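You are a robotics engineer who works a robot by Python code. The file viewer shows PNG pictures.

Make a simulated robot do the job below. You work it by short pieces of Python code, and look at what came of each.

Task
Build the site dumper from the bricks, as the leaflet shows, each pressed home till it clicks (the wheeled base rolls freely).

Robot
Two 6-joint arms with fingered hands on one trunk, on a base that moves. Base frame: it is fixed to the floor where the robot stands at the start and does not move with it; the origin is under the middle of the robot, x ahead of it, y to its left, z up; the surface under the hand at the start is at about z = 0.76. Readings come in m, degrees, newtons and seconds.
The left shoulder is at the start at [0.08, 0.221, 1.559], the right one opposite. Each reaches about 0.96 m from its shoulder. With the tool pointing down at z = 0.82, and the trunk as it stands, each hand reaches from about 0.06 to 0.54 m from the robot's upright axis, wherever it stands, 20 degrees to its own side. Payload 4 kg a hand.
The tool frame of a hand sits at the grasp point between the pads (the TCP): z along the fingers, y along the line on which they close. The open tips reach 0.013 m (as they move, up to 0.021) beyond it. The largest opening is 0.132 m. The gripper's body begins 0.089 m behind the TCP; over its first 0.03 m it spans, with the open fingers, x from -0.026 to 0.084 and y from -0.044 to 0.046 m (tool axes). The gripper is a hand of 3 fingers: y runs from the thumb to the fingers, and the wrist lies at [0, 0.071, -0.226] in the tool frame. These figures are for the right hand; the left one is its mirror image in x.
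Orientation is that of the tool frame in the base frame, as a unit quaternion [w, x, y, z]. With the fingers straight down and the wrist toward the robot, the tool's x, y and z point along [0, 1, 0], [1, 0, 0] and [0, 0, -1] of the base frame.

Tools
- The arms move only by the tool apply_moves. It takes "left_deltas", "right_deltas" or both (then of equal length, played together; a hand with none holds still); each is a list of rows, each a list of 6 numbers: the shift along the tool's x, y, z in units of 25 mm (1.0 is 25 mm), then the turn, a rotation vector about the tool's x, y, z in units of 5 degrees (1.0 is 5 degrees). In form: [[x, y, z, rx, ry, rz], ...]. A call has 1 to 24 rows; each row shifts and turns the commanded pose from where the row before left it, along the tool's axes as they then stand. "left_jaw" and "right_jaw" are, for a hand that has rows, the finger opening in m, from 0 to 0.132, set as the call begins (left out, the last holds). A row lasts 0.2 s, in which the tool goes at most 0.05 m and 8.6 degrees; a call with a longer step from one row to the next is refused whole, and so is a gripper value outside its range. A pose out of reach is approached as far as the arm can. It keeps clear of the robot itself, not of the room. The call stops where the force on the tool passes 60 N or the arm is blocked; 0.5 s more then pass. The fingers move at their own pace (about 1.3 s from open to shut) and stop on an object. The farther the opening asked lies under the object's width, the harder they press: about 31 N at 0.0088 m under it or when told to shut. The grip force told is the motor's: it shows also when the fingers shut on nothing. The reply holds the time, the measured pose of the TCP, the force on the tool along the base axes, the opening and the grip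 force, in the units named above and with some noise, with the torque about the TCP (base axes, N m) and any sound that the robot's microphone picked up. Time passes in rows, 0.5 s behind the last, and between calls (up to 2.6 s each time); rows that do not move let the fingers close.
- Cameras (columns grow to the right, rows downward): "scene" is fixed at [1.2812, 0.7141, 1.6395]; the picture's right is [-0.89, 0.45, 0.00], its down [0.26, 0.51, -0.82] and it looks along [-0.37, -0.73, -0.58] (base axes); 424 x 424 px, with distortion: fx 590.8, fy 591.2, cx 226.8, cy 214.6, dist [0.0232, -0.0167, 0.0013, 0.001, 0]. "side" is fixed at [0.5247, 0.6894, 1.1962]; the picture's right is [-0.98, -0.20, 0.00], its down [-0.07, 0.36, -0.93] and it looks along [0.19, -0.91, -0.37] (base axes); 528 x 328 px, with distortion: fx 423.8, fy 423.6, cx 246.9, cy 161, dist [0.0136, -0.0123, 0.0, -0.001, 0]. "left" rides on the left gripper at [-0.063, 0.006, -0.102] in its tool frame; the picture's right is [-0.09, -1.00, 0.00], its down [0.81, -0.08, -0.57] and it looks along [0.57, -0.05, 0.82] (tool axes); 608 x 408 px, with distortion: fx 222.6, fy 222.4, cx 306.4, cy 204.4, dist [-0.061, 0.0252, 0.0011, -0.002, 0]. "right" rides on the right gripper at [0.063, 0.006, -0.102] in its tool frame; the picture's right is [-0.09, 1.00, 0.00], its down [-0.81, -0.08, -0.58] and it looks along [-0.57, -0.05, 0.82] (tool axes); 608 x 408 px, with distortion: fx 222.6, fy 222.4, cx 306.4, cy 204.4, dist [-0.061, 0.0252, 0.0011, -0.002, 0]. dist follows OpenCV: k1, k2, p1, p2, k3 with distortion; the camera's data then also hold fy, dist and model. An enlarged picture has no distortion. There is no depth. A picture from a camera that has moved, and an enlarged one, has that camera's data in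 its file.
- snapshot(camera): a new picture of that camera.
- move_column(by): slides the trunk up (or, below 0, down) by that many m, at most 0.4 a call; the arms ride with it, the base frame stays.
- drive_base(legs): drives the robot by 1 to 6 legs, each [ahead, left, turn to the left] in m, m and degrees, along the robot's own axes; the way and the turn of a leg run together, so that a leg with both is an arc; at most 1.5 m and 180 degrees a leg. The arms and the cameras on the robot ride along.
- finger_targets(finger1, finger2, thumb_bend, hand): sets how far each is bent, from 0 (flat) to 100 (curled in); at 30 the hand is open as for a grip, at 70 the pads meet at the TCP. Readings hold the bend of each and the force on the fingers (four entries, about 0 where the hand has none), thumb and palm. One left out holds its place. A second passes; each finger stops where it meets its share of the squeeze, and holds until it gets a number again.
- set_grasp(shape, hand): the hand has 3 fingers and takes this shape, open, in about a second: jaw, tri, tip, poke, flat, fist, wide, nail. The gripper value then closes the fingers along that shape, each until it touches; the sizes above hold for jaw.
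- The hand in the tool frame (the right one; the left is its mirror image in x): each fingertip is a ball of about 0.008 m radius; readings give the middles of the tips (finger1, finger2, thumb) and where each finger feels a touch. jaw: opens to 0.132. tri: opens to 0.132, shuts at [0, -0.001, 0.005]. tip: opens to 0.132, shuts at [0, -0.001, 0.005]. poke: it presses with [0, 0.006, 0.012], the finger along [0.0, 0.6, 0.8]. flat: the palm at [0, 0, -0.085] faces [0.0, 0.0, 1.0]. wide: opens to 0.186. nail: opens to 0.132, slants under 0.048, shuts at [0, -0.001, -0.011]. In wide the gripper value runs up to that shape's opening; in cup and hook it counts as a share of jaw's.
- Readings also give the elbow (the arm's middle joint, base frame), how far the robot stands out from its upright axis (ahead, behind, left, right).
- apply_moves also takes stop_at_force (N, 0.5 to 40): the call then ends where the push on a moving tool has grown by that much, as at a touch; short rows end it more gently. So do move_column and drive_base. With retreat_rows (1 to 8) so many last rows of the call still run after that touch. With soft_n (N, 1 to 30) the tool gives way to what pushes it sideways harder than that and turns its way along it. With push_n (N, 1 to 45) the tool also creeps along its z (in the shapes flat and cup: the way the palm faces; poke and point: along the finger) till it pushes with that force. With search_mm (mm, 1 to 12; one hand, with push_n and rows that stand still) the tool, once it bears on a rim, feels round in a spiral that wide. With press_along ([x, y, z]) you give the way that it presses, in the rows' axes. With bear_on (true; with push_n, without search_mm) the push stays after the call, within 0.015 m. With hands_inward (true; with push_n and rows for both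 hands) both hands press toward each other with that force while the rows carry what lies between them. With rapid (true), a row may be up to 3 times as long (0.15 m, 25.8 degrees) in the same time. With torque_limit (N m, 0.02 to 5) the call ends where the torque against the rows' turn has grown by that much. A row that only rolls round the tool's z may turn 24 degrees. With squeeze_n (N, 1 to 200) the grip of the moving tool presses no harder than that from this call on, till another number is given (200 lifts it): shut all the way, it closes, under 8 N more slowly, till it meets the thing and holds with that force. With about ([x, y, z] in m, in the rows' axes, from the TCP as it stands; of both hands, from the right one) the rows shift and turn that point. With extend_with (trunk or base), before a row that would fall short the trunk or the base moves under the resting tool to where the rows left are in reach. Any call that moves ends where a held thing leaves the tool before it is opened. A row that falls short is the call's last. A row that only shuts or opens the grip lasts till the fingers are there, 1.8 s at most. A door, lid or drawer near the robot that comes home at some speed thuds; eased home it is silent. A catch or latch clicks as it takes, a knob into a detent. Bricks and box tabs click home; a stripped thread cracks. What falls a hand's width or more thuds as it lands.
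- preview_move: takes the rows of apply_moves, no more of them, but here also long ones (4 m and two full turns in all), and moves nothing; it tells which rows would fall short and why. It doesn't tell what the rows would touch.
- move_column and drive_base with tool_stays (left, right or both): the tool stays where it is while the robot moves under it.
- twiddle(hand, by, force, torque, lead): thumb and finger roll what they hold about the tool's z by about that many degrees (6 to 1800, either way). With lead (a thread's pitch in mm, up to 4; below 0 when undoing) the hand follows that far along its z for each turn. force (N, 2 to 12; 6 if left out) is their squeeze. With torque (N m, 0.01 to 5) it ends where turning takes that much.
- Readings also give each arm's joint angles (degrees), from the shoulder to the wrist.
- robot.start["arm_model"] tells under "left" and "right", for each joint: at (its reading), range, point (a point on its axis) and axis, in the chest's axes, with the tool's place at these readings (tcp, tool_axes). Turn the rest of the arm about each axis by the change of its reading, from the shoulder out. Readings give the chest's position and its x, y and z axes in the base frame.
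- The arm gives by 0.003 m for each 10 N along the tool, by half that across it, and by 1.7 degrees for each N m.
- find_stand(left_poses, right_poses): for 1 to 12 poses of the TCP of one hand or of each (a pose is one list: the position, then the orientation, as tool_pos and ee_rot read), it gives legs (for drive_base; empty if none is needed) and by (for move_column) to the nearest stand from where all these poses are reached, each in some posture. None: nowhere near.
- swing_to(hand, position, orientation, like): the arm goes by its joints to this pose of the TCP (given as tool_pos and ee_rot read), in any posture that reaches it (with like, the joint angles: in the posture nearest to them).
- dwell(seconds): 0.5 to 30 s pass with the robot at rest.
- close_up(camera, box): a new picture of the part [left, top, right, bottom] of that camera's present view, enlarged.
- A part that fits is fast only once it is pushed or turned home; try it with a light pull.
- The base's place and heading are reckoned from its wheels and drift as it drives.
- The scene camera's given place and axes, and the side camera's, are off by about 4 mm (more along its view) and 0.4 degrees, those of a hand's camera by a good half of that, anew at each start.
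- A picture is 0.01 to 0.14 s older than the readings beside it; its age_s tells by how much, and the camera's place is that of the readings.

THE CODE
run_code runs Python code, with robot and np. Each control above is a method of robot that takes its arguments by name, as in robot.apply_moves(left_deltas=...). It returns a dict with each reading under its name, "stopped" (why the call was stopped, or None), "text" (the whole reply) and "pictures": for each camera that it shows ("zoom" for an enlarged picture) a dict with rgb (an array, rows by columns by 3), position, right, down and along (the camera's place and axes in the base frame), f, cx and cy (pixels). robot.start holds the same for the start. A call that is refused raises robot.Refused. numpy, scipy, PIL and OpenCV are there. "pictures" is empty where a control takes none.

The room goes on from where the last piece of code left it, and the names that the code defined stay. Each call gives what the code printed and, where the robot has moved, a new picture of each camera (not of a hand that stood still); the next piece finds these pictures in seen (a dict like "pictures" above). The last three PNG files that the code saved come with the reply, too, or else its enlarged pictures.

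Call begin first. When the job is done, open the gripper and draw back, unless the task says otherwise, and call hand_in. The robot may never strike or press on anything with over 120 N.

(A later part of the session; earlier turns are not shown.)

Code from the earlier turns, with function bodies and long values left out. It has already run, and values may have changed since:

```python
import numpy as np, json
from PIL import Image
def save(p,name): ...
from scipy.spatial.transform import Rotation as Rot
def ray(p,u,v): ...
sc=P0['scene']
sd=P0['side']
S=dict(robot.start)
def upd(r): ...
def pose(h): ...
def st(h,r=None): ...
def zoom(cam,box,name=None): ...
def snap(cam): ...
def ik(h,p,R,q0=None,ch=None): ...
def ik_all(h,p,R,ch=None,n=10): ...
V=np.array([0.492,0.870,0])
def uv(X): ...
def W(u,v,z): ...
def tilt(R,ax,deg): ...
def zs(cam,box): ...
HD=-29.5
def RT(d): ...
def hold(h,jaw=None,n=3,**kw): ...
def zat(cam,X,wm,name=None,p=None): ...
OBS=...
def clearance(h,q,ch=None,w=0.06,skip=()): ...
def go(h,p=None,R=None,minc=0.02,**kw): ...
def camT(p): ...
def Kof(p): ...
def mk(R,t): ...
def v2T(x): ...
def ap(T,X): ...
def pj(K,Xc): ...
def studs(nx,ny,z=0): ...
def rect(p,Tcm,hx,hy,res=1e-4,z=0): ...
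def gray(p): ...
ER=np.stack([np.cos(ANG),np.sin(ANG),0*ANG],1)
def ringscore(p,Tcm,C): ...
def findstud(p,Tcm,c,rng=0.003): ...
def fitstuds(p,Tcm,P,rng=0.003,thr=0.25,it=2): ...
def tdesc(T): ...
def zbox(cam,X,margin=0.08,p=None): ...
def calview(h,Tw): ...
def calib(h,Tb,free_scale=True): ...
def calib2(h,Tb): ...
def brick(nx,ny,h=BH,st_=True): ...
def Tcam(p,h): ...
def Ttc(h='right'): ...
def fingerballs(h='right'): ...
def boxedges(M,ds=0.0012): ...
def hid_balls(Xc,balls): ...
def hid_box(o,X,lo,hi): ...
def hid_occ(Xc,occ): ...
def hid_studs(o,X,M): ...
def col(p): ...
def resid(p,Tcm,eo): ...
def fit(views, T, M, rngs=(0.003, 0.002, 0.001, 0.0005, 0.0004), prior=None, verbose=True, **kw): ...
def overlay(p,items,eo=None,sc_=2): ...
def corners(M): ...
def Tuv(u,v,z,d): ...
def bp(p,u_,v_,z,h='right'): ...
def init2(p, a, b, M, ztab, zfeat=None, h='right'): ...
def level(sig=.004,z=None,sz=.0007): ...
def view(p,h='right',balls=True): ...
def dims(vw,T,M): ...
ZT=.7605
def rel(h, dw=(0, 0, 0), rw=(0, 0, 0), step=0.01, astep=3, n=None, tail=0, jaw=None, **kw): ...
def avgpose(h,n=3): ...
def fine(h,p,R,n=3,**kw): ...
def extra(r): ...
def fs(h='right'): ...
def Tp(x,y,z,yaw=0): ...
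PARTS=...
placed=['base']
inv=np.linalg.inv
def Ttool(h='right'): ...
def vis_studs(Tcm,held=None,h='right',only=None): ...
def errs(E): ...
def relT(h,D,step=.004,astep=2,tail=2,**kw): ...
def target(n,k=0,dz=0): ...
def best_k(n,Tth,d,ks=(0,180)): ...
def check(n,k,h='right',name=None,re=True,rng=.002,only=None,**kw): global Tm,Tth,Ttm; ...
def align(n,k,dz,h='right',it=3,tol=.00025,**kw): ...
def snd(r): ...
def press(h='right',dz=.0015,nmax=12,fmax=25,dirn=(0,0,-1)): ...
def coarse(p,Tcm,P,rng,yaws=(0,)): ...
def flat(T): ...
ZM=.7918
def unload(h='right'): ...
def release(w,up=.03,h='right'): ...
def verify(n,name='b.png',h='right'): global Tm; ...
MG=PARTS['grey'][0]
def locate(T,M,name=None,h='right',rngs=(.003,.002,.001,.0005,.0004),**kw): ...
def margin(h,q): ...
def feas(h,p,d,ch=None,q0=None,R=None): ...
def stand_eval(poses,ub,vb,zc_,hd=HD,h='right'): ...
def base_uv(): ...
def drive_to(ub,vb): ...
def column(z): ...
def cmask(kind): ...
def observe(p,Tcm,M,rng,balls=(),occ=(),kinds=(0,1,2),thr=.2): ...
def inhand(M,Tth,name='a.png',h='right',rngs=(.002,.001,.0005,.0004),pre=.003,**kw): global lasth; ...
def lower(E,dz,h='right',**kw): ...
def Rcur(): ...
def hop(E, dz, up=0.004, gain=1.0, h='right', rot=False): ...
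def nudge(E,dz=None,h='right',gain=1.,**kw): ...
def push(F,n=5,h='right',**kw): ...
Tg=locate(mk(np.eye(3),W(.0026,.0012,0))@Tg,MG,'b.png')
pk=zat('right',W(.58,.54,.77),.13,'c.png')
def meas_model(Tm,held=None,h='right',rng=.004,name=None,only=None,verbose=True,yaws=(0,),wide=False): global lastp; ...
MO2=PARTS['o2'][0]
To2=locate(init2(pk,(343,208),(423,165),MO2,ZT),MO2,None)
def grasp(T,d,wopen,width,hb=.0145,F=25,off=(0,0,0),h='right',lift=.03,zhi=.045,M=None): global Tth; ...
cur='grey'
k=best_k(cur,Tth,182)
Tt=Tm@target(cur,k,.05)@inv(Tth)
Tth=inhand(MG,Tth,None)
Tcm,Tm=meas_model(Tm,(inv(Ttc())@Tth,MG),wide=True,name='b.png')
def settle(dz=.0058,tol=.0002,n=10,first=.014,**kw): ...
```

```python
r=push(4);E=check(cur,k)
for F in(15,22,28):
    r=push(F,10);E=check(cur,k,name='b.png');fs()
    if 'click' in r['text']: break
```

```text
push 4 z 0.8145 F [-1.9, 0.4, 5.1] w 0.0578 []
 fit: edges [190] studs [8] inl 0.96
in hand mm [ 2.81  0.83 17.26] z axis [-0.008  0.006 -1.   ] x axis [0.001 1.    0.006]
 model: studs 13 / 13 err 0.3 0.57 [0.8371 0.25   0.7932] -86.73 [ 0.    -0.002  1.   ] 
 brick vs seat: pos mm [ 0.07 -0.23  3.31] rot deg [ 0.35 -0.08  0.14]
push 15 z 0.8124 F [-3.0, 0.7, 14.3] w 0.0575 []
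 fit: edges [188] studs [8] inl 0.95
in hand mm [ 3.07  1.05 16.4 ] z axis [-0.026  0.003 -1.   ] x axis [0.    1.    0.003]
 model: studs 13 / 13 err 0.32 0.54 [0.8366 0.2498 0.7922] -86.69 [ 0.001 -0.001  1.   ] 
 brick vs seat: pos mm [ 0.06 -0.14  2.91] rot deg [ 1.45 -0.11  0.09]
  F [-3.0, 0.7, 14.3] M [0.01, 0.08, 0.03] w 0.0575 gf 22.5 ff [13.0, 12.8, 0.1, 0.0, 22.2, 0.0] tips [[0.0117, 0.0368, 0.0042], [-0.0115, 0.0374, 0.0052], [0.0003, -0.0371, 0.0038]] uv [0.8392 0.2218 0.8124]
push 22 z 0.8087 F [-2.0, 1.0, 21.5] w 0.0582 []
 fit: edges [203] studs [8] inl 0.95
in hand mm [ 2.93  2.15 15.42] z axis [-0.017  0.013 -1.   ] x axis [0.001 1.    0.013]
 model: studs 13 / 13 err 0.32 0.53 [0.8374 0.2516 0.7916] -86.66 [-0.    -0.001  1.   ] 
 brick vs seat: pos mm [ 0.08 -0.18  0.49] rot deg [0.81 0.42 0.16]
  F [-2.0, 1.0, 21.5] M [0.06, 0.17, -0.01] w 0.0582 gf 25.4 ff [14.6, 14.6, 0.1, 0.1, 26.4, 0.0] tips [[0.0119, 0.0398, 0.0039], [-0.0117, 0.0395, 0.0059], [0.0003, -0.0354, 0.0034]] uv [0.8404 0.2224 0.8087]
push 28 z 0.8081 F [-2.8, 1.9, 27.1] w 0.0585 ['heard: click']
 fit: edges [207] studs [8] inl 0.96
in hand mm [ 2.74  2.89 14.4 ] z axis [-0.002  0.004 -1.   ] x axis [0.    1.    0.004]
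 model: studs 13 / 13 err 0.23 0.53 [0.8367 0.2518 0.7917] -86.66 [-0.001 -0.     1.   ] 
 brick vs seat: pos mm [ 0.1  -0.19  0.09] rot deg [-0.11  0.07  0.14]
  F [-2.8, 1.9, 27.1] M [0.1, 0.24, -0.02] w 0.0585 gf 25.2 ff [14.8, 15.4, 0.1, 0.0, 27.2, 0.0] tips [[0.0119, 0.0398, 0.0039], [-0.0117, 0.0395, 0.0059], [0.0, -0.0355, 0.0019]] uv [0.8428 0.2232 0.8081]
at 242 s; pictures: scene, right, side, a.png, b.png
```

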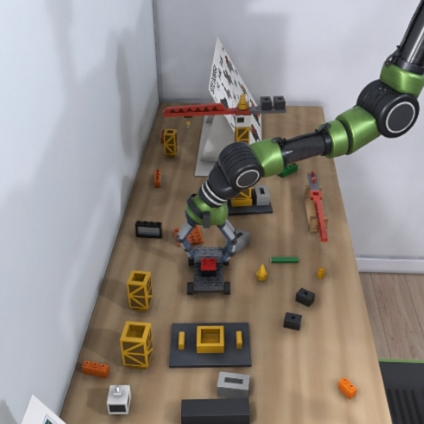

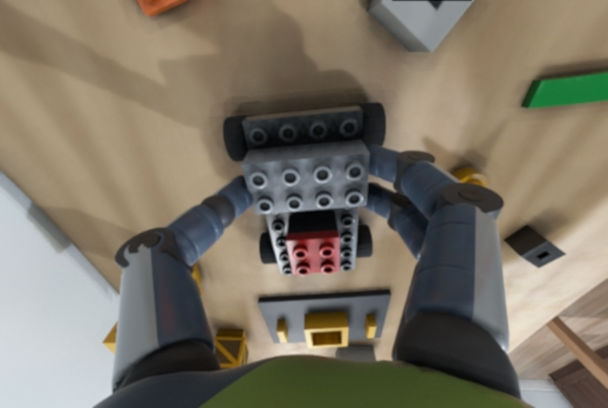

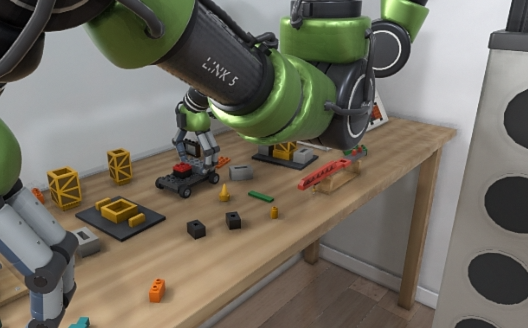

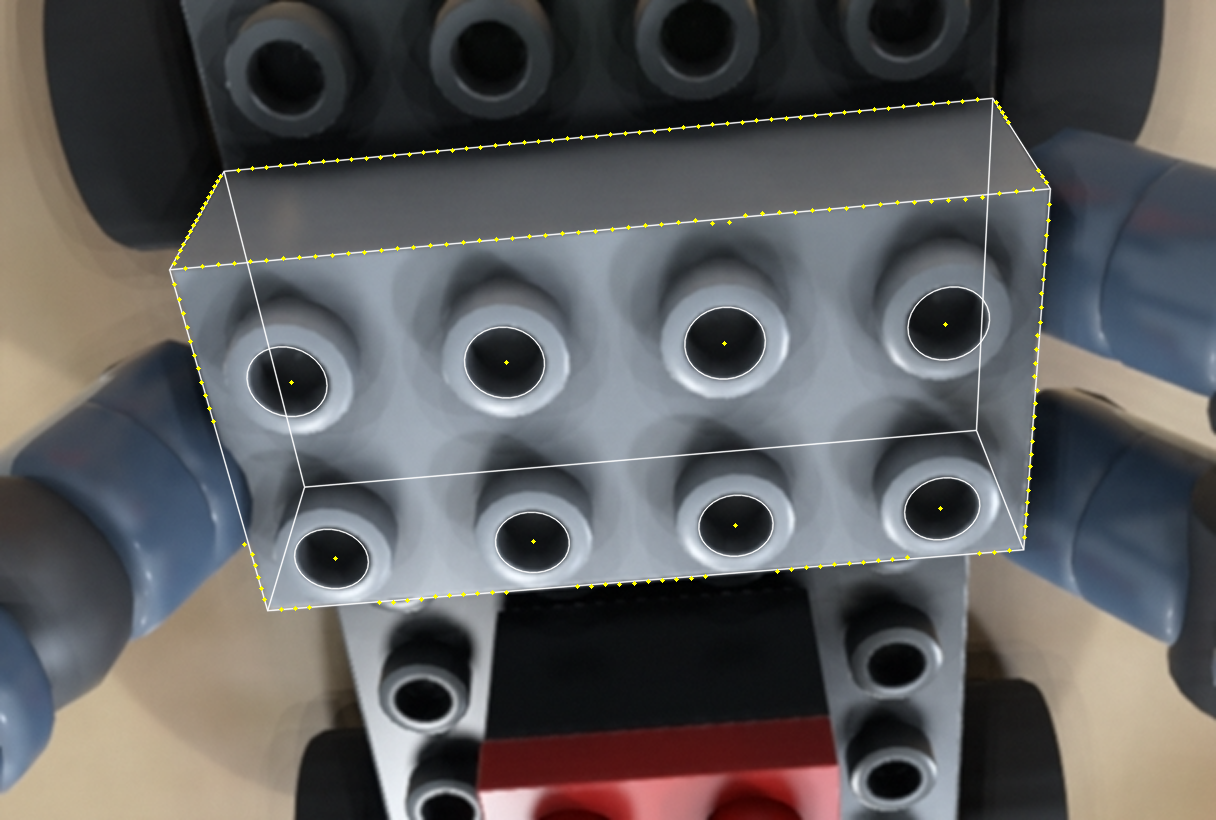

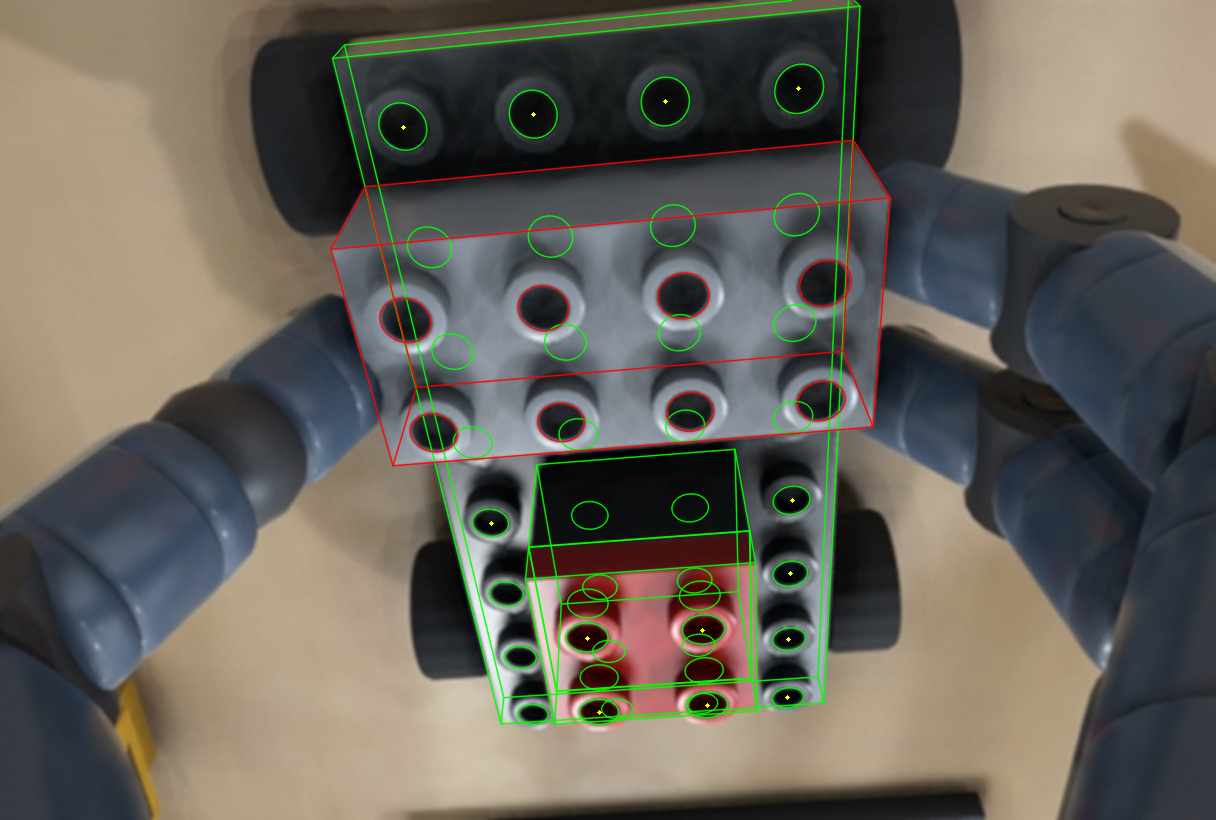

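```python
def verify(n,name='b.png',h='right'):
    global Tm
    Tcm,Tm=meas_model(Tm,None,h,wide=True,verbose=False)
    Tcm,Tm=meas_model(Tm,None,h,.004,name,only=[k for k in placed if k!=n])
    M,T=PARTS[n];p=zbox(h,ap(Tm@T,corners(M)),.15);K=Kof(p);out=[]
    for s in M['studs']:
        if hid_balls(ap(Tcm@T,s+ER[::4]*.0036),fingerballs(h)).any(): continue
        f=findstud(p,Tcm@T,s,.003)
        if f is None: continue
        q0=pj(K,ap(Tcm@T,s));g=pj(K,ap(Tcm@T,s+[0,0,.001]))-q0;d=f[0]-q0;dz=d@g/(g@g)
        out.append((round(float(dz),1),round(float(np.linalg.norm(d-dz*g)/(K[0,0]/ap(Tcm@T,s)[2]/1e3)),1)))
    print(' VERIFY',n,'(height over seat, sideways) mm per stud:',out);Image.fromarray(overlay(p,[(Tcm@T,M,(0,255,0))])).save('a.png')
release(.08,.04);placed.append('grey');verify('grey',None)
go('right',W(.72,.10,.93),RT(140));drive_to(.08,.255);drive_to(.08,-.10)
st('right');print(uv(pose('right')[0]))
go('right',W(.60,-.25,.90),RT(150));hold('right',None,2);print(S['right_joint angles'])
pk=zat('right',W(.65,-.215,.77),.14,'c.png')
```

```text
released [0.1, 0.9, -0.2] []
[]
 wide search: shift mm [ 0.5 -0.5  0. ] yaw 0 score 5.06 vs 3.17
 model: studs 17 / 17 err 0.28 0.47 [0.8382 0.2511 0.7922] -86.61 [0.002 0.    1.   ] 
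 VERIFY grey (height over seat, sideways) mm per stud: [(-0.1, 0.1), (-0.0, 0.0), (0.3, 0.1), (0.1, 0.1), (0.2, 0.2), (0.1, 0.2), (0.1, 0.4), (0.1, 0.3)]
right t 250.7 p [ 0.6735 -0.269   0.9277] z [ 0.004 -0.001 -1.   ] yaw_y 110.15 F [-1.0, -0.6, 0.1] w 0.0792 gf 0.1 stop None
drove None (array([0.0808, 0.2569]), -30.4) []
drove None (array([ 0.0795, -0.1013]), -30.7) []
right t 255.3 p [ 0.3176 -0.4869  0.9287] z [ 0.002 -0.002 -1.   ] yaw_y 109.23 F [0.5, 1.0, -0.5] w 0.0792 gf 0.1 stop None
[ 0.5159 -0.2673  0.9287]
right t 256.6 p [ 0.4007 -0.5102  0.8994] z [-0.003 -0.005 -1.   ] yaw_y 120.6 F [0.2, 0.0, 0.3] w 0.0792 gf 0.0 stop None
[-17.7, 2.8, 0.0, 99.7, -29.2, -74.4, -132.8]
at 257 s; pictures: scene, right, left, side, a.png, c.png
```

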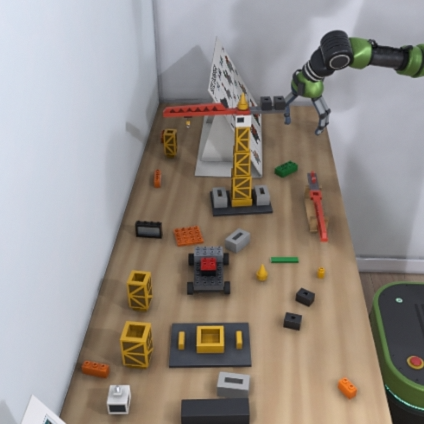

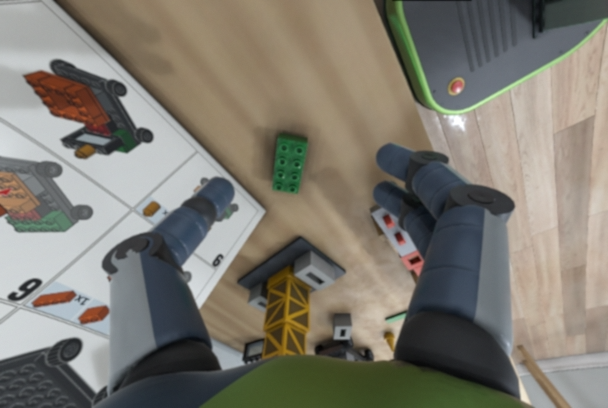

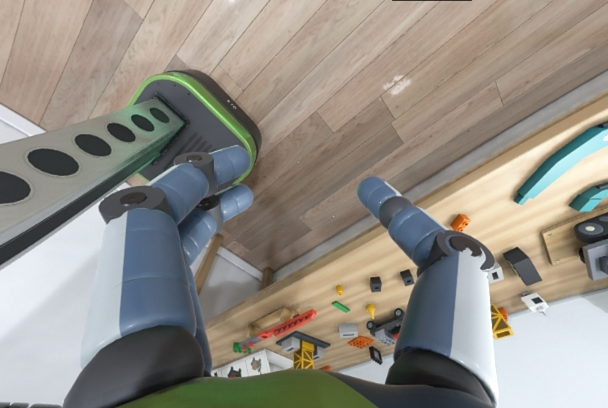

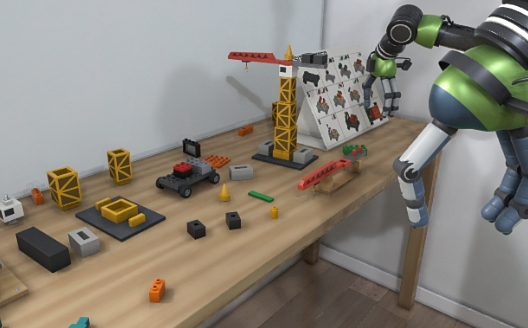

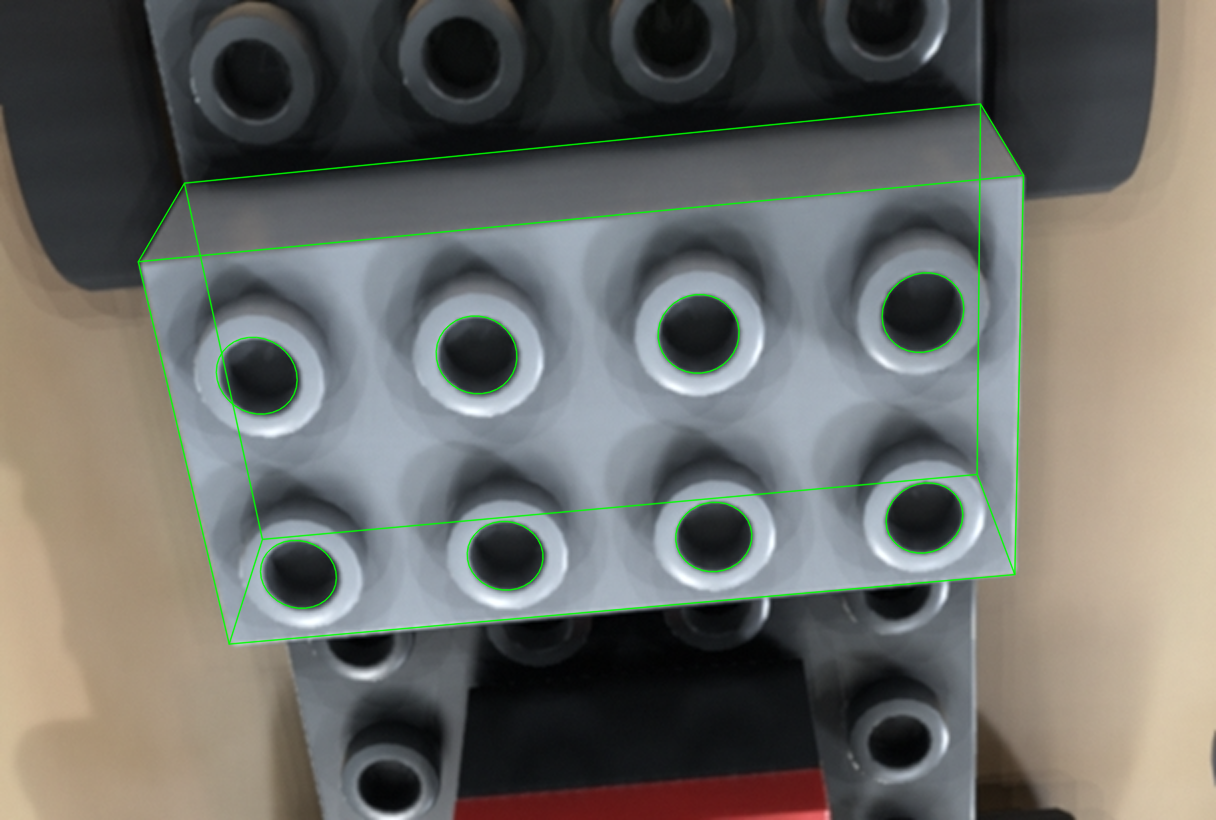

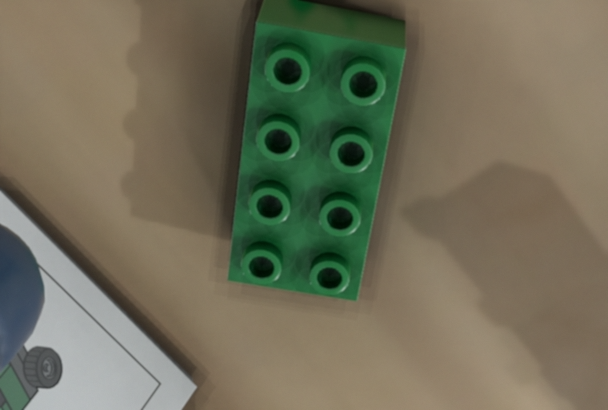

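```python
MGr=PARTS['green'][0]
Tgr=locate(init2(pk,((287+363)/2,(68+81)/2),((261+329)/2,(263+274)/2),MGr,ZT),MGr,None)
print('leaflet corner',uv(bp(pk,196,388,ZT+.002)))
go('right',W(.60,-.25,1.08),tilt(RT(150),RT(150)[:,1],-15),jaw=.132);hold('right',None,2)
A1=snap('right');save(A1,'x.png');za=zoom('right',[100,130,500,398],'a.png')
go('right',W(.62,-.36,1.10),tilt(RT(125),RT(125)[:,1],-15));hold('right',None,2)
zb=zoom('right',[100,130,500,398],'b.png')
for p,n in((za,'a.png'),(zb,'b.png')): Image.fromarray(np.asarray(p['rgb']).astype('uint8')).resize((1216,820),Image.BICUBIC).save(n)
print(pose('right'))
```

```text
fit: edges [210] studs [8] inl 0.92
located [ 0.6395 -0.2211  0.7589] 44.08 [0.002 0.    1.   ]
leaflet corner [ 0.71   -0.183   0.7625]
right t 259.1 p [ 0.3962 -0.5124  1.0786] z [ 0.222  0.134 -0.966] yaw_y 120.42 F [0.9, -0.2, 0.4] w 0.1319 gf 0.0 stop None
right t 261.1 p [ 0.3633 -0.6191  1.1008] z [ 0.257  0.024 -0.966] yaw_y 95.43 F [0.1, -0.8, -0.6] w 0.1319 gf 0.0 stop None
(array([ 0.3637, -0.6191,  1.1007]), array([[-0.9623, -0.0944,  0.2552],
       [-0.0919,  0.9955,  0.022 ],
       [-0.2562, -0.0022, -0.9666]]))
at 262 s; pictures: scene, right, side, x.png, a.png, b.png
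```

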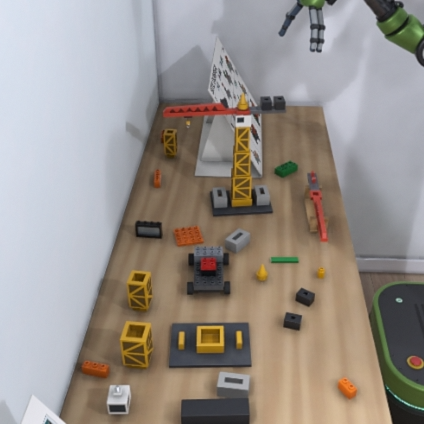

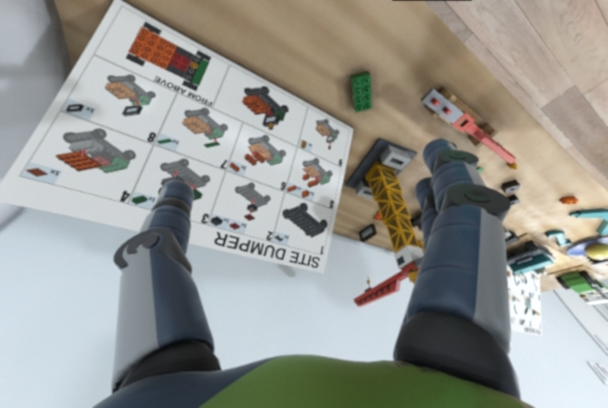

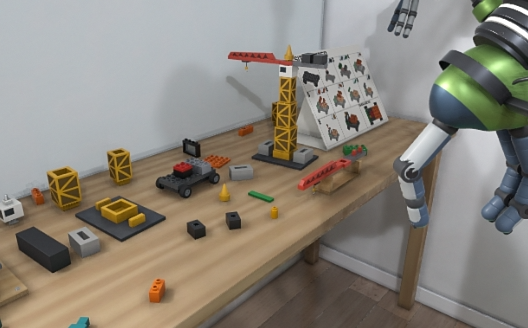

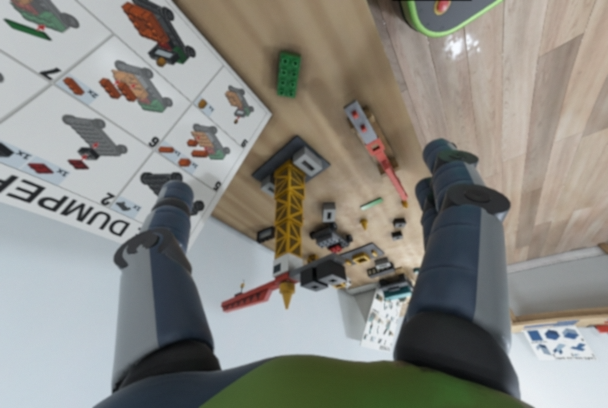

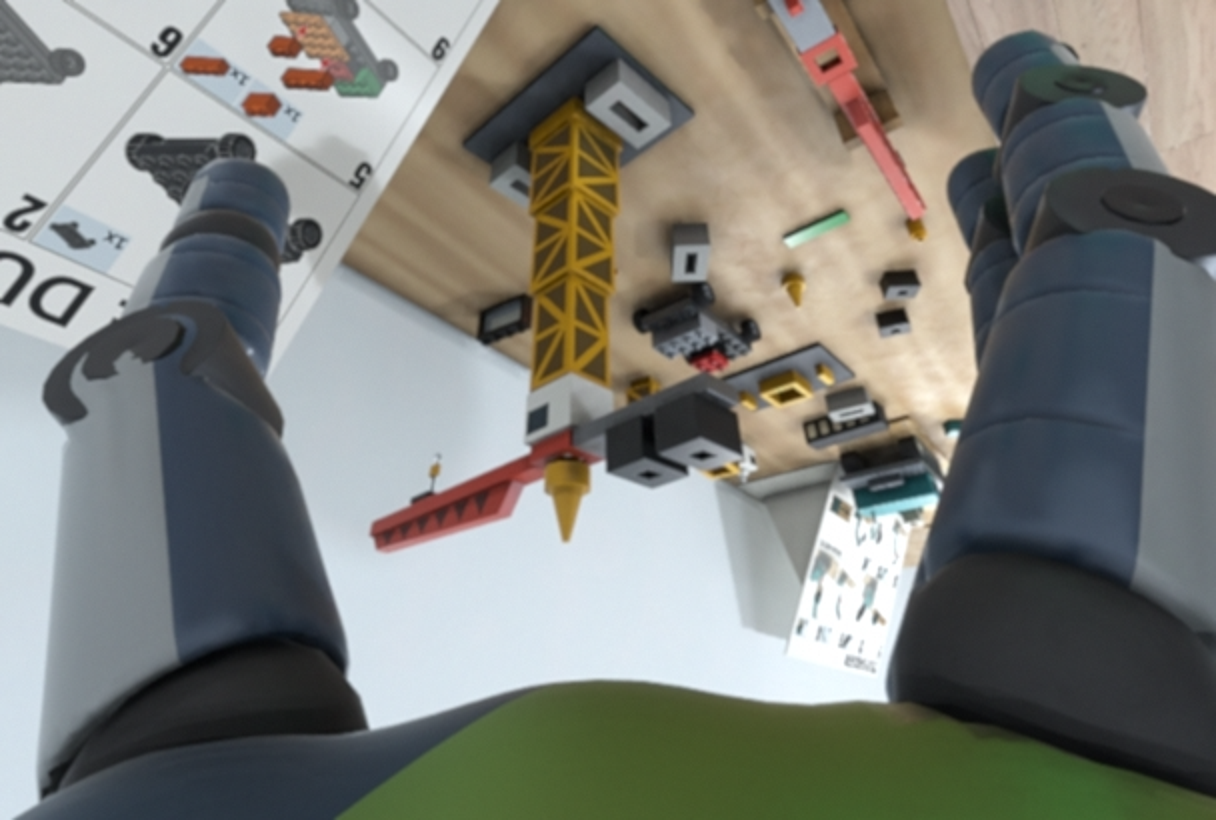

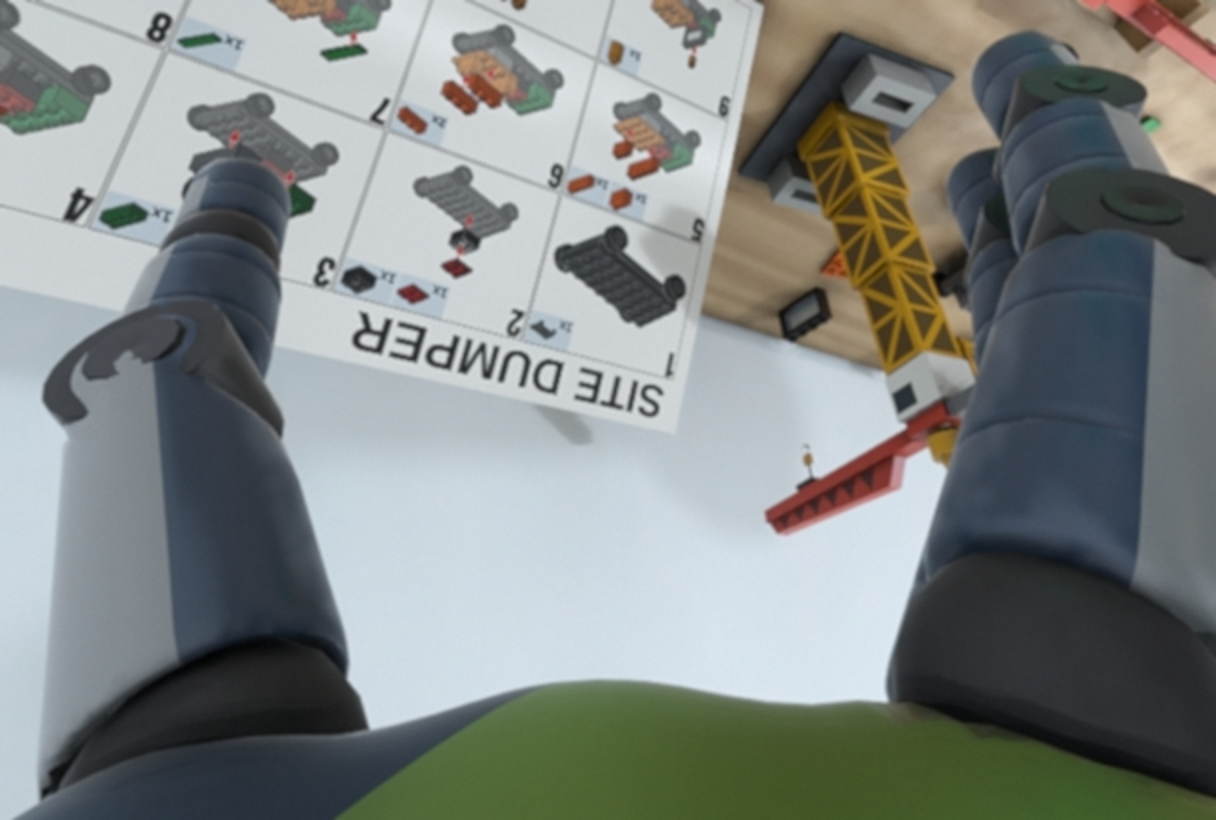

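```python
def cray(p,x,y,h='right'):
    T=Tcam(p,h);d=T[:3,:3]@inv(Kof(p))@np.array([x,y,1.]);return T[:3,3],d/np.linalg.norm(d)
def tri2(rs):
    A=np.zeros((3,3));b=np.zeros(3)
    for o,d in rs: M=np.eye(3)-np.outer(d,d);A+=M;b+=M@o
    X=np.linalg.solve(A,b);return uv(X),[round(float(np.linalg.norm((np.eye(3)-np.outer(d,d))@(X-o))),4) for o,d in rs]
def onv(r,v): o,d=r;return uv(o+d*(v-o@V)/(d@V))
print('jib tip',tri2([cray(za,376/2,535/2),cray(zb,770/2,520/2)]),tri2([cray(za,376/2,535/2),cray(zb,770/2,520/2),ray(sc,164,113)]))
print('cab win',tri2([cray(za,538/2,417/2),cray(zb,903/2,397/2)]))
print('cone tip',tri2([cray(za,566/2,541/2),ray(sc,243,95),ray(sd,290,45)]))
print('cj end',tri2([cray(za,723/2,385/2),ray(sc,286,110),ray(sd,326,62)]))
print('cw top',tri2([cray(za,702/2,456/2),ray(sc,279,98),ray(sd,320,53)]),tri2([cray(za,647/2,473/2),ray(sc,266,98),ray(sd,309,54)]))
print('foot',[uv(bp(za,x/2,y/2,ZT+.008)) for x,y in((598,28),(693,112),(464,145))])
print('leaf top-left',onv(cray(zb,675/2,432/2),-.183),tri2([cray(zb,675/2,432/2),ray(sc,209,72)]))
print('jib2',[uv(bp(za,x/2,y/2,.81)) for x,y in((920,215),(828,60))])
for d in(44,224):
    sols=ik_all('right',W(.6395,-.221,.78),RT(d),n=8)
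    for q in sols: print(d,q.round(0),clearance('right',q,w=.076)[:3])
```

```text
jib tip (array([ 0.9697, -0.0206,  1.0272]), [0.0, 0.0]) (array([ 0.9668, -0.0234,  1.0289]), [0.0009, 0.0006, 0.0014])
cab win (array([ 0.7857, -0.0612,  1.0069]), [0.0007, 0.0007])
cone tip (array([ 0.7739, -0.0532,  1.0695]), [0.0043, 0.0083, 0.0068])
cj end (array([ 0.6705, -0.0681,  1.0285]), [0.0047, 0.0086, 0.0077])
cw top (array([ 0.6879, -0.0657,  1.055 ]), [0.0053, 0.008, 0.0039]) (array([ 0.7189, -0.0635,  1.0532]), [0.0051, 0.0081, 0.005])
foot [array([ 0.6981, -0.1184,  0.7685]), array([ 0.6833, -0.0151,  0.7685]), array([ 0.8497, -0.097 ,  0.7685])]
leaf top-left [ 0.8624 -0.183   1.0243] (array([ 0.8607, -0.1976,  1.0467]), [0.0202, 0.0202])
jib2 [array([0.5722, 0.163 , 0.81  ]), array([ 0.5759, -0.0317,  0.81  ])]
44 [-17.  42.   0.  18. -18. -96. -24.] [(0.003, 'leaf', 'dip'), (0.018, 'jib', 'wrist'), (0.04, 'jib2', 'cam')]
44 [-17.  42.   0.  18. 162.  96. 155.] [(0.003, 'leaf', 'dip'), (0.018, 'jib', 'wrist'), (0.04, 'jib2', 'cam')]
224 [  -8.   11.    0.   70. -150.   51.  -50.] [(0.023, 'leaf', 'dip'), (0.059, 'jib2', 'palm'), (0.063, 'cranefoot', 'pip')]
224 [ -8.  11.   0.  70.  30. -51. 130.] [(0.023, 'leaf', 'dip'), (0.059, 'jib2', 'palm'), (0.063, 'cranefoot', 'pip')]
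at 262 s; pictures: none, as the robot has not moved
```

```python
OBS['jib']=([.66,-.095,1.0],[.80,-.035,1.075]);OBS['jibB']=([.80,-.07,.975],[.975,-.01,1.055]);OBS['cranefoot']=([.68,-.12,.76],[.85,0.01,.80]);OBS['tower']=([.745,-.085,.76],[.805,-.025,1.085])
for k_ in list(OBS):
    if k_.startswith('leaf'): del OBS[k_]
for j in range(19):
    z0=.76+.015*j;OBS['leaf%d'%j]=([.708+.577*(z0-.76),-.60,z0],[.92-.2*(z0-.76),-.18,z0+.015])
OBS['jib2']=([.555,-.135,.76],[.605,.17,.83])
drive_to(.15,-.10)
go('right',W(.63,-.24,.92),RT(134),jaw=.048);go('right',W(.6395,-.221,.83),RT(134),minc=.012);hold('right',None,2)
Tgr=locate(Tgr,MGr,None,rngs=(.005,.003,.002,.001,.0005,.0004));dg=tdesc(Tgr)[1]+90
print(clearance('right',ik('right',Tgr[:3,3]+[0,0,.02],RT(dg))[0],w=.048)[:3])
grasp(Tgr,dg,.046,.0314,M=MGr,F=20)
```

```text
drove None (array([ 0.1521, -0.0988]), -30.9) []
right t 265.8 p [ 0.4321 -0.5183  0.92  ] z [ 0.  0. -1.] yaw_y 104.36 F [0.9, 0.1, -0.4] w 0.0468 gf 0.1 stop None
right t 267.2 p [ 0.447  -0.5098  0.8312] z [-0.004  0.001 -1.   ] yaw_y 104.48 F [0.3, 0.1, 0.2] w 0.0486 gf 0.1 stop None
 fit: edges [208] studs [8] inl 0.93
located [ 0.6408 -0.2205  0.7594] 44.03 [0.002 0.001 1.   ]
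[(0.028, 'jib2', 'pip'), (0.035, 'leaf', 'dip'), (0.043, 'jib', 'wrist')]
  F [0.3, -0.2, -0.7] M [0.01, -0.02, 0.0] w 0.0473 gf 0.1 ff [0.1, 0.0, 0.1, 0.0, 0.1, 0.0] tips [[0.0111, 0.0309, 0.0043], [-0.0115, 0.0315, 0.0048], [0.0001, -0.0319, 0.0045]] uv [ 0.6396 -0.2203  0.7796]
  F [0.6, -0.1, -0.3] M [-0.01, 0.0, 0.0] w 0.0308 gf 19.5 ff [8.8, 8.6, 0.0, 0.0, 17.3, 0.0] tips [[0.0123, 0.0214, 0.0045], [-0.0125, 0.0223, 0.0039], [0.0003, -0.0207, 0.003]] uv [ 0.6395 -0.2203  0.7794]
[]
  F [0.0, -0.2, 0.4] M [-0.02, 0.01, -0.02] w 0.0308 gf 19.9 ff [8.8, 8.7, 0.0, 0.1, 17.3, 0.0] tips [[0.0123, 0.0214, 0.0045], [-0.0125, 0.0223, 0.0039], [0.0003, -0.0207, 0.003]] uv [ 0.6387 -0.2213  0.8091]
[]
 fit: edges [168] studs [8] inl 0.92
in hand mm [-1.16  0.97 18.96] z axis [ 0.01   0.034 -0.999] x axis [-1.     0.003 -0.01 ]
at 275 s; pictures: scene, right, left, side, a.png
```

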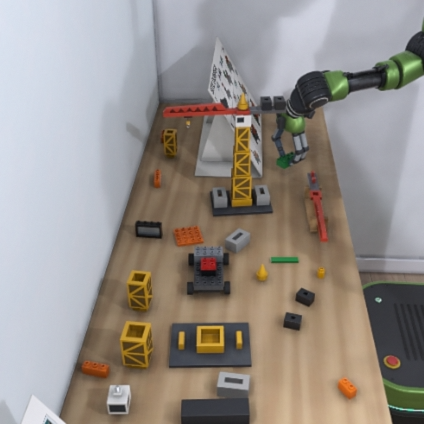

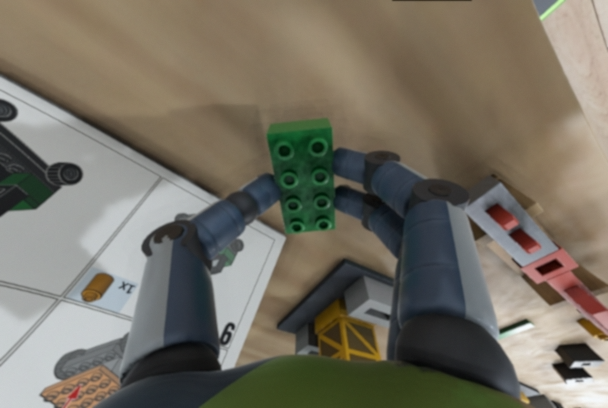

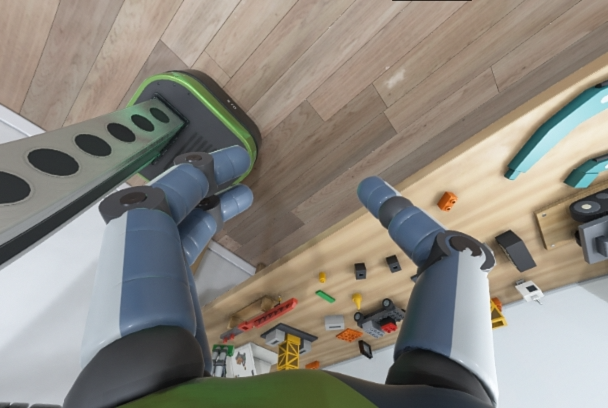

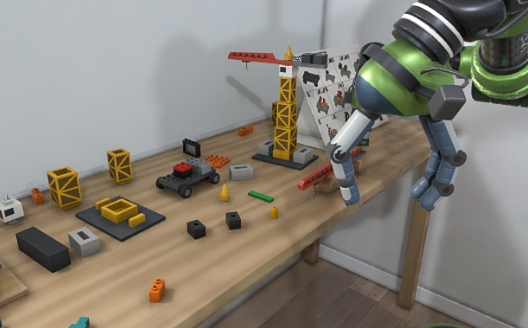

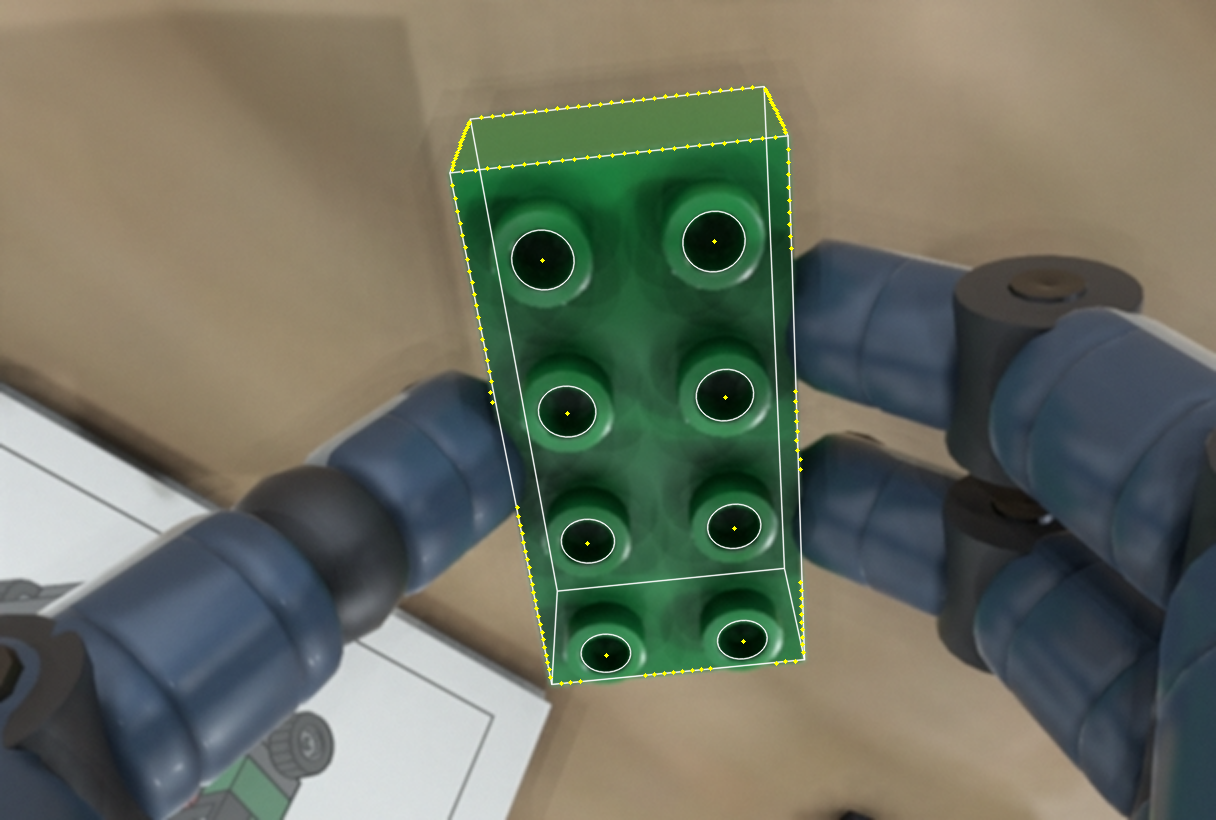

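```python
def putdown(u_,v_,d,wopen,h='right'):
    # level the held part and lower it to the table
    Tw=mk(RT(d),[0,0,0])@Tth;yaw=np.arctan2(Tw[1,0],Tw[0,0]);Tw=mk(Rot.from_euler('z',yaw).as_matrix(),W(u_,v_,ZT+.012))
    Tt=Tw@inv(Tth);go(h,Tt[:3,3]+[0,0,.02],Tt[:3,:3],step=.015);go(h,Tt[:3,3],Tt[:3,:3],step=.008,minc=.01)
    r=rel(h,[0,0,-.018],step=.002,stop_at_force=2,tail=1);T=Ttool(h)@Tth;print('set down',tdesc(T))
    release(wopen,.05);return T
Tgr=putdown(.605,-.29,70,.048)
d=(tdesc(Tgr)[1])%180;print(d)
go('right',W(.605,-.29,.83),RT(d),jaw=.078);hold('right',None,2);print(S['right_joint angles'])
Tgr=locate(flat(Tgr)@Tp(0,0,(ZT-ZM)*1e3),MGr,None,rngs=(.005,.003,.002,.001,.0005,.0004));d=(tdesc(Tgr)[1])%180
grasp(Tgr,d,.078,.0634,M=MGr,F=31,hb=.015)
```

```text
right t 278.0 p [ 0.3838 -0.5497  0.8114] z [ 0.016  0.026 -1.   ] yaw_y 40.55 F [0.0, 0.3, -0.1] w 0.0299 gf 19.9 stop None
right t 279.1 p [ 0.3818 -0.5526  0.7938] z [ 0.026  0.032 -0.999] yaw_y 40.55 F [-0.4, -0.2, 0.4] w 0.0299 gf 19.7 stop None
STOPPED stopped in row 10 (right hand): the force on the tool changed by as much as was asked; the commanded pose now lies on the row's line, as far along as the tool got
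set down (array([ 0.6046, -0.2916,  0.7609]), np.float64(-19.77), array([-0.007,  0.   ,  1.   ]))
released [0.7, 0.6, -0.4] []
[]
160.23
right t 289.0 p [ 0.3822 -0.5491  0.8311] z [ 0.003 -0.001 -1.   ] yaw_y 130.6 F [0.3, -0.4, -0.1] w 0.0755 gf 0.1 stop None
[-11.8, -10.0, 0.0, 101.5, -22.6, -57.6, -143.4]
 fit: edges [240] studs [8] inl 0.97
located [ 0.6031 -0.2906  0.7595] -19.99 [-0.001  0.002  1.   ]
  F [-0.5, -0.2, -0.3] M [0.0, 0.0, -0.04] w 0.0755 gf 0.1 ff [0.0, 0.0, 0.0, 0.1, 0.1, 0.0] tips [[0.012, 0.0473, 0.0051], [-0.0123, 0.0462, 0.0054], [0.0005, -0.0479, 0.0033]] uv [ 0.6047 -0.2907  0.7809]
  F [-1.7, 0.0, -0.1] M [-0.01, -0.01, -0.01] w 0.0579 gf 23.9 ff [12.0, 12.0, 0.1, 0.0, 24.2, 0.0] tips [[0.012, 0.0376, 0.0046], [-0.0123, 0.0378, 0.0047], [-0.0003, -0.0354, 0.0032]] uv [ 0.6049 -0.2907  0.7808]
[]
  F [-0.6, 0.6, 0.0] M [0.0, 0.01, 0.0] w 0.0579 gf 23.5 ff [12.1, 12.2, 0.1, 0.1, 24.2, 0.1] tips [[0.012, 0.0376, 0.0046], [-0.0123, 0.0378, 0.0047], [-0.0003, -0.0354, 0.0032]] uv [ 0.6063 -0.2908  0.8108]
[]
 fit: edges [175] studs [8] inl 0.96
in hand mm [-0.04  1.2  20.3 ] z axis [ 0.006  0.021 -1.   ] x axis [ 0.01  -1.    -0.021]
at 298 s; pictures: scene, right, side, a.png
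```

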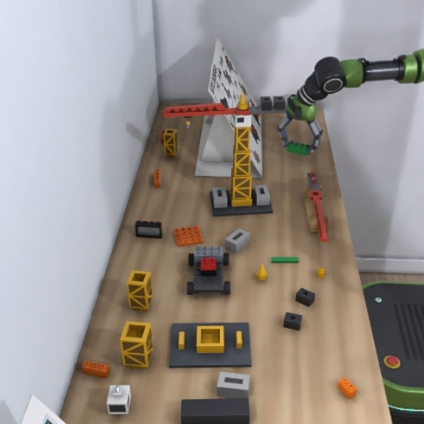

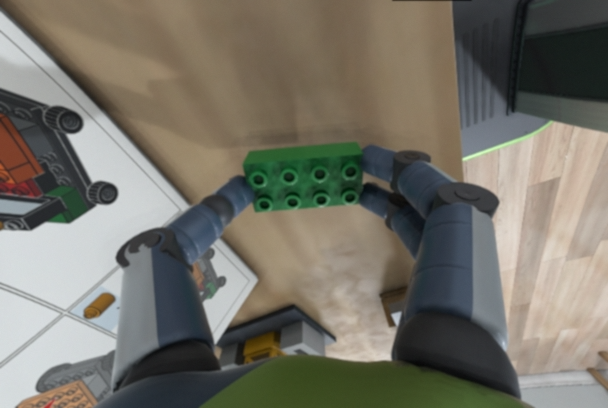

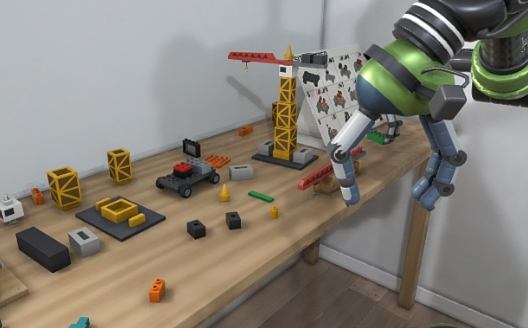

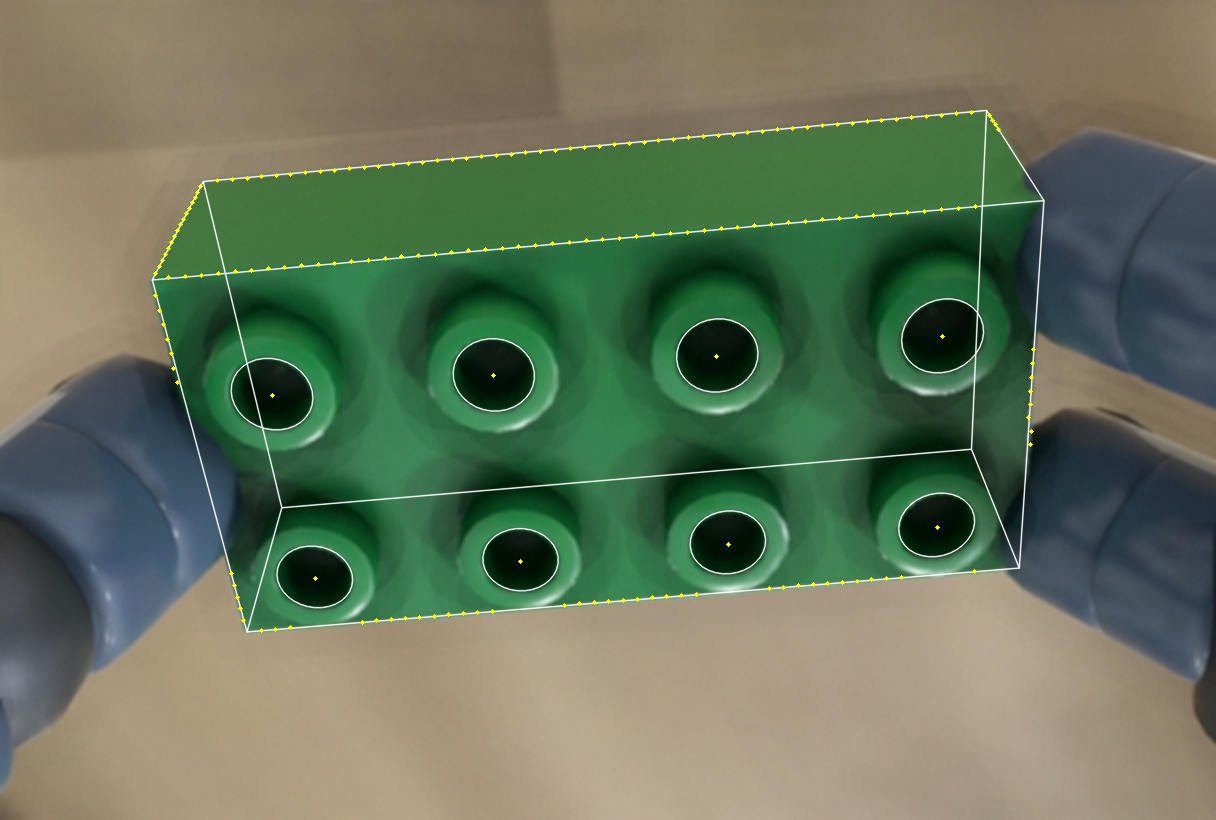

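```python
def drive_to(ub,vb,fixhd=True):
    (u0,v0),hd=base_uv()
    if fixhd and abs(hd-HD)>.8:
        upd(robot.drive_base(legs=[[0,0,float(HD-hd)]]));(u0,v0),hd=base_uv()
    d=W(ub-u0,vb-v0,0);a=np.radians(hd);ah=d@[np.cos(a),np.sin(a),0];lf=d@[-np.sin(a),np.cos(a),0]
    r=upd(robot.drive_base(legs=[[float(ah),float(lf),0.]]));print('drove',r['stopped'],base_uv(),snd(r),'hand',uv(pose('right')[0]))
go('right',W(.59,-.26,.93),RT(150),step=.02)
drive_to(.06,-.10);drive_to(.06,.255);drive_to(.284,.255)
cur='green';k=best_k(cur,Tth,182);print(k)
Tt=Tm@Tp(-4,0,0)@target(cur,k,.05)@inv(Tth);go('right',Tt[:3,3],Tt[:3,:3],step=.015);print(S['right_joint angles']);hold('right',None,2)
Tth=inhand(MGr,Tth,None)
Tcm,Tm=meas_model(Tm,(inv(Ttc())@Tth,MGr),wide=True,name='b.png')
```

```text
right t 299.6 p [ 0.3838 -0.5168  0.9303] z [ 0.005 -0.003 -1.   ] yaw_y 120.49 F [0.1, 0.3, 0.1] w 0.0579 gf 23.4 stop None
drove None (array([ 0.0536, -0.0996]), -29.5) [] hand [ 0.4989 -0.2504  0.9299]
drove None (array([0.0607, 0.2639]), -29.0) [] hand [0.5028 0.1143 0.9299]
drove None (array([0.2881, 0.2543]), -28.7) [] hand [0.7345 0.1099 0.9306]
0
right t 310.9 p [ 0.8783 -0.1491  0.8629] z [-0.024  0.001 -1.   ] yaw_y 154.16 F [-0.1, -0.1, 0.7] w 0.0577 gf 22.4 stop None
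[-33.0, 15.2, 0.0, 78.0, -21.6, -60.3, -144.9]
 fit: edges [179] studs [8] inl 0.94
in hand mm [ 0.03  0.7  20.19] z axis [ 0.005  0.009 -1.   ] x axis [ 0.009 -1.    -0.009]
 wide search: shift mm [-2.   1.5 -0. ] yaw 0 score 2.81 vs 1.98
 model: studs 15 / 16 err 0.48 1.84 [0.8384 0.2536 0.7917] -86.57 [-0.   -0.01  1.  ]
at 312 s; pictures: scene, right, left, side, b.png
```

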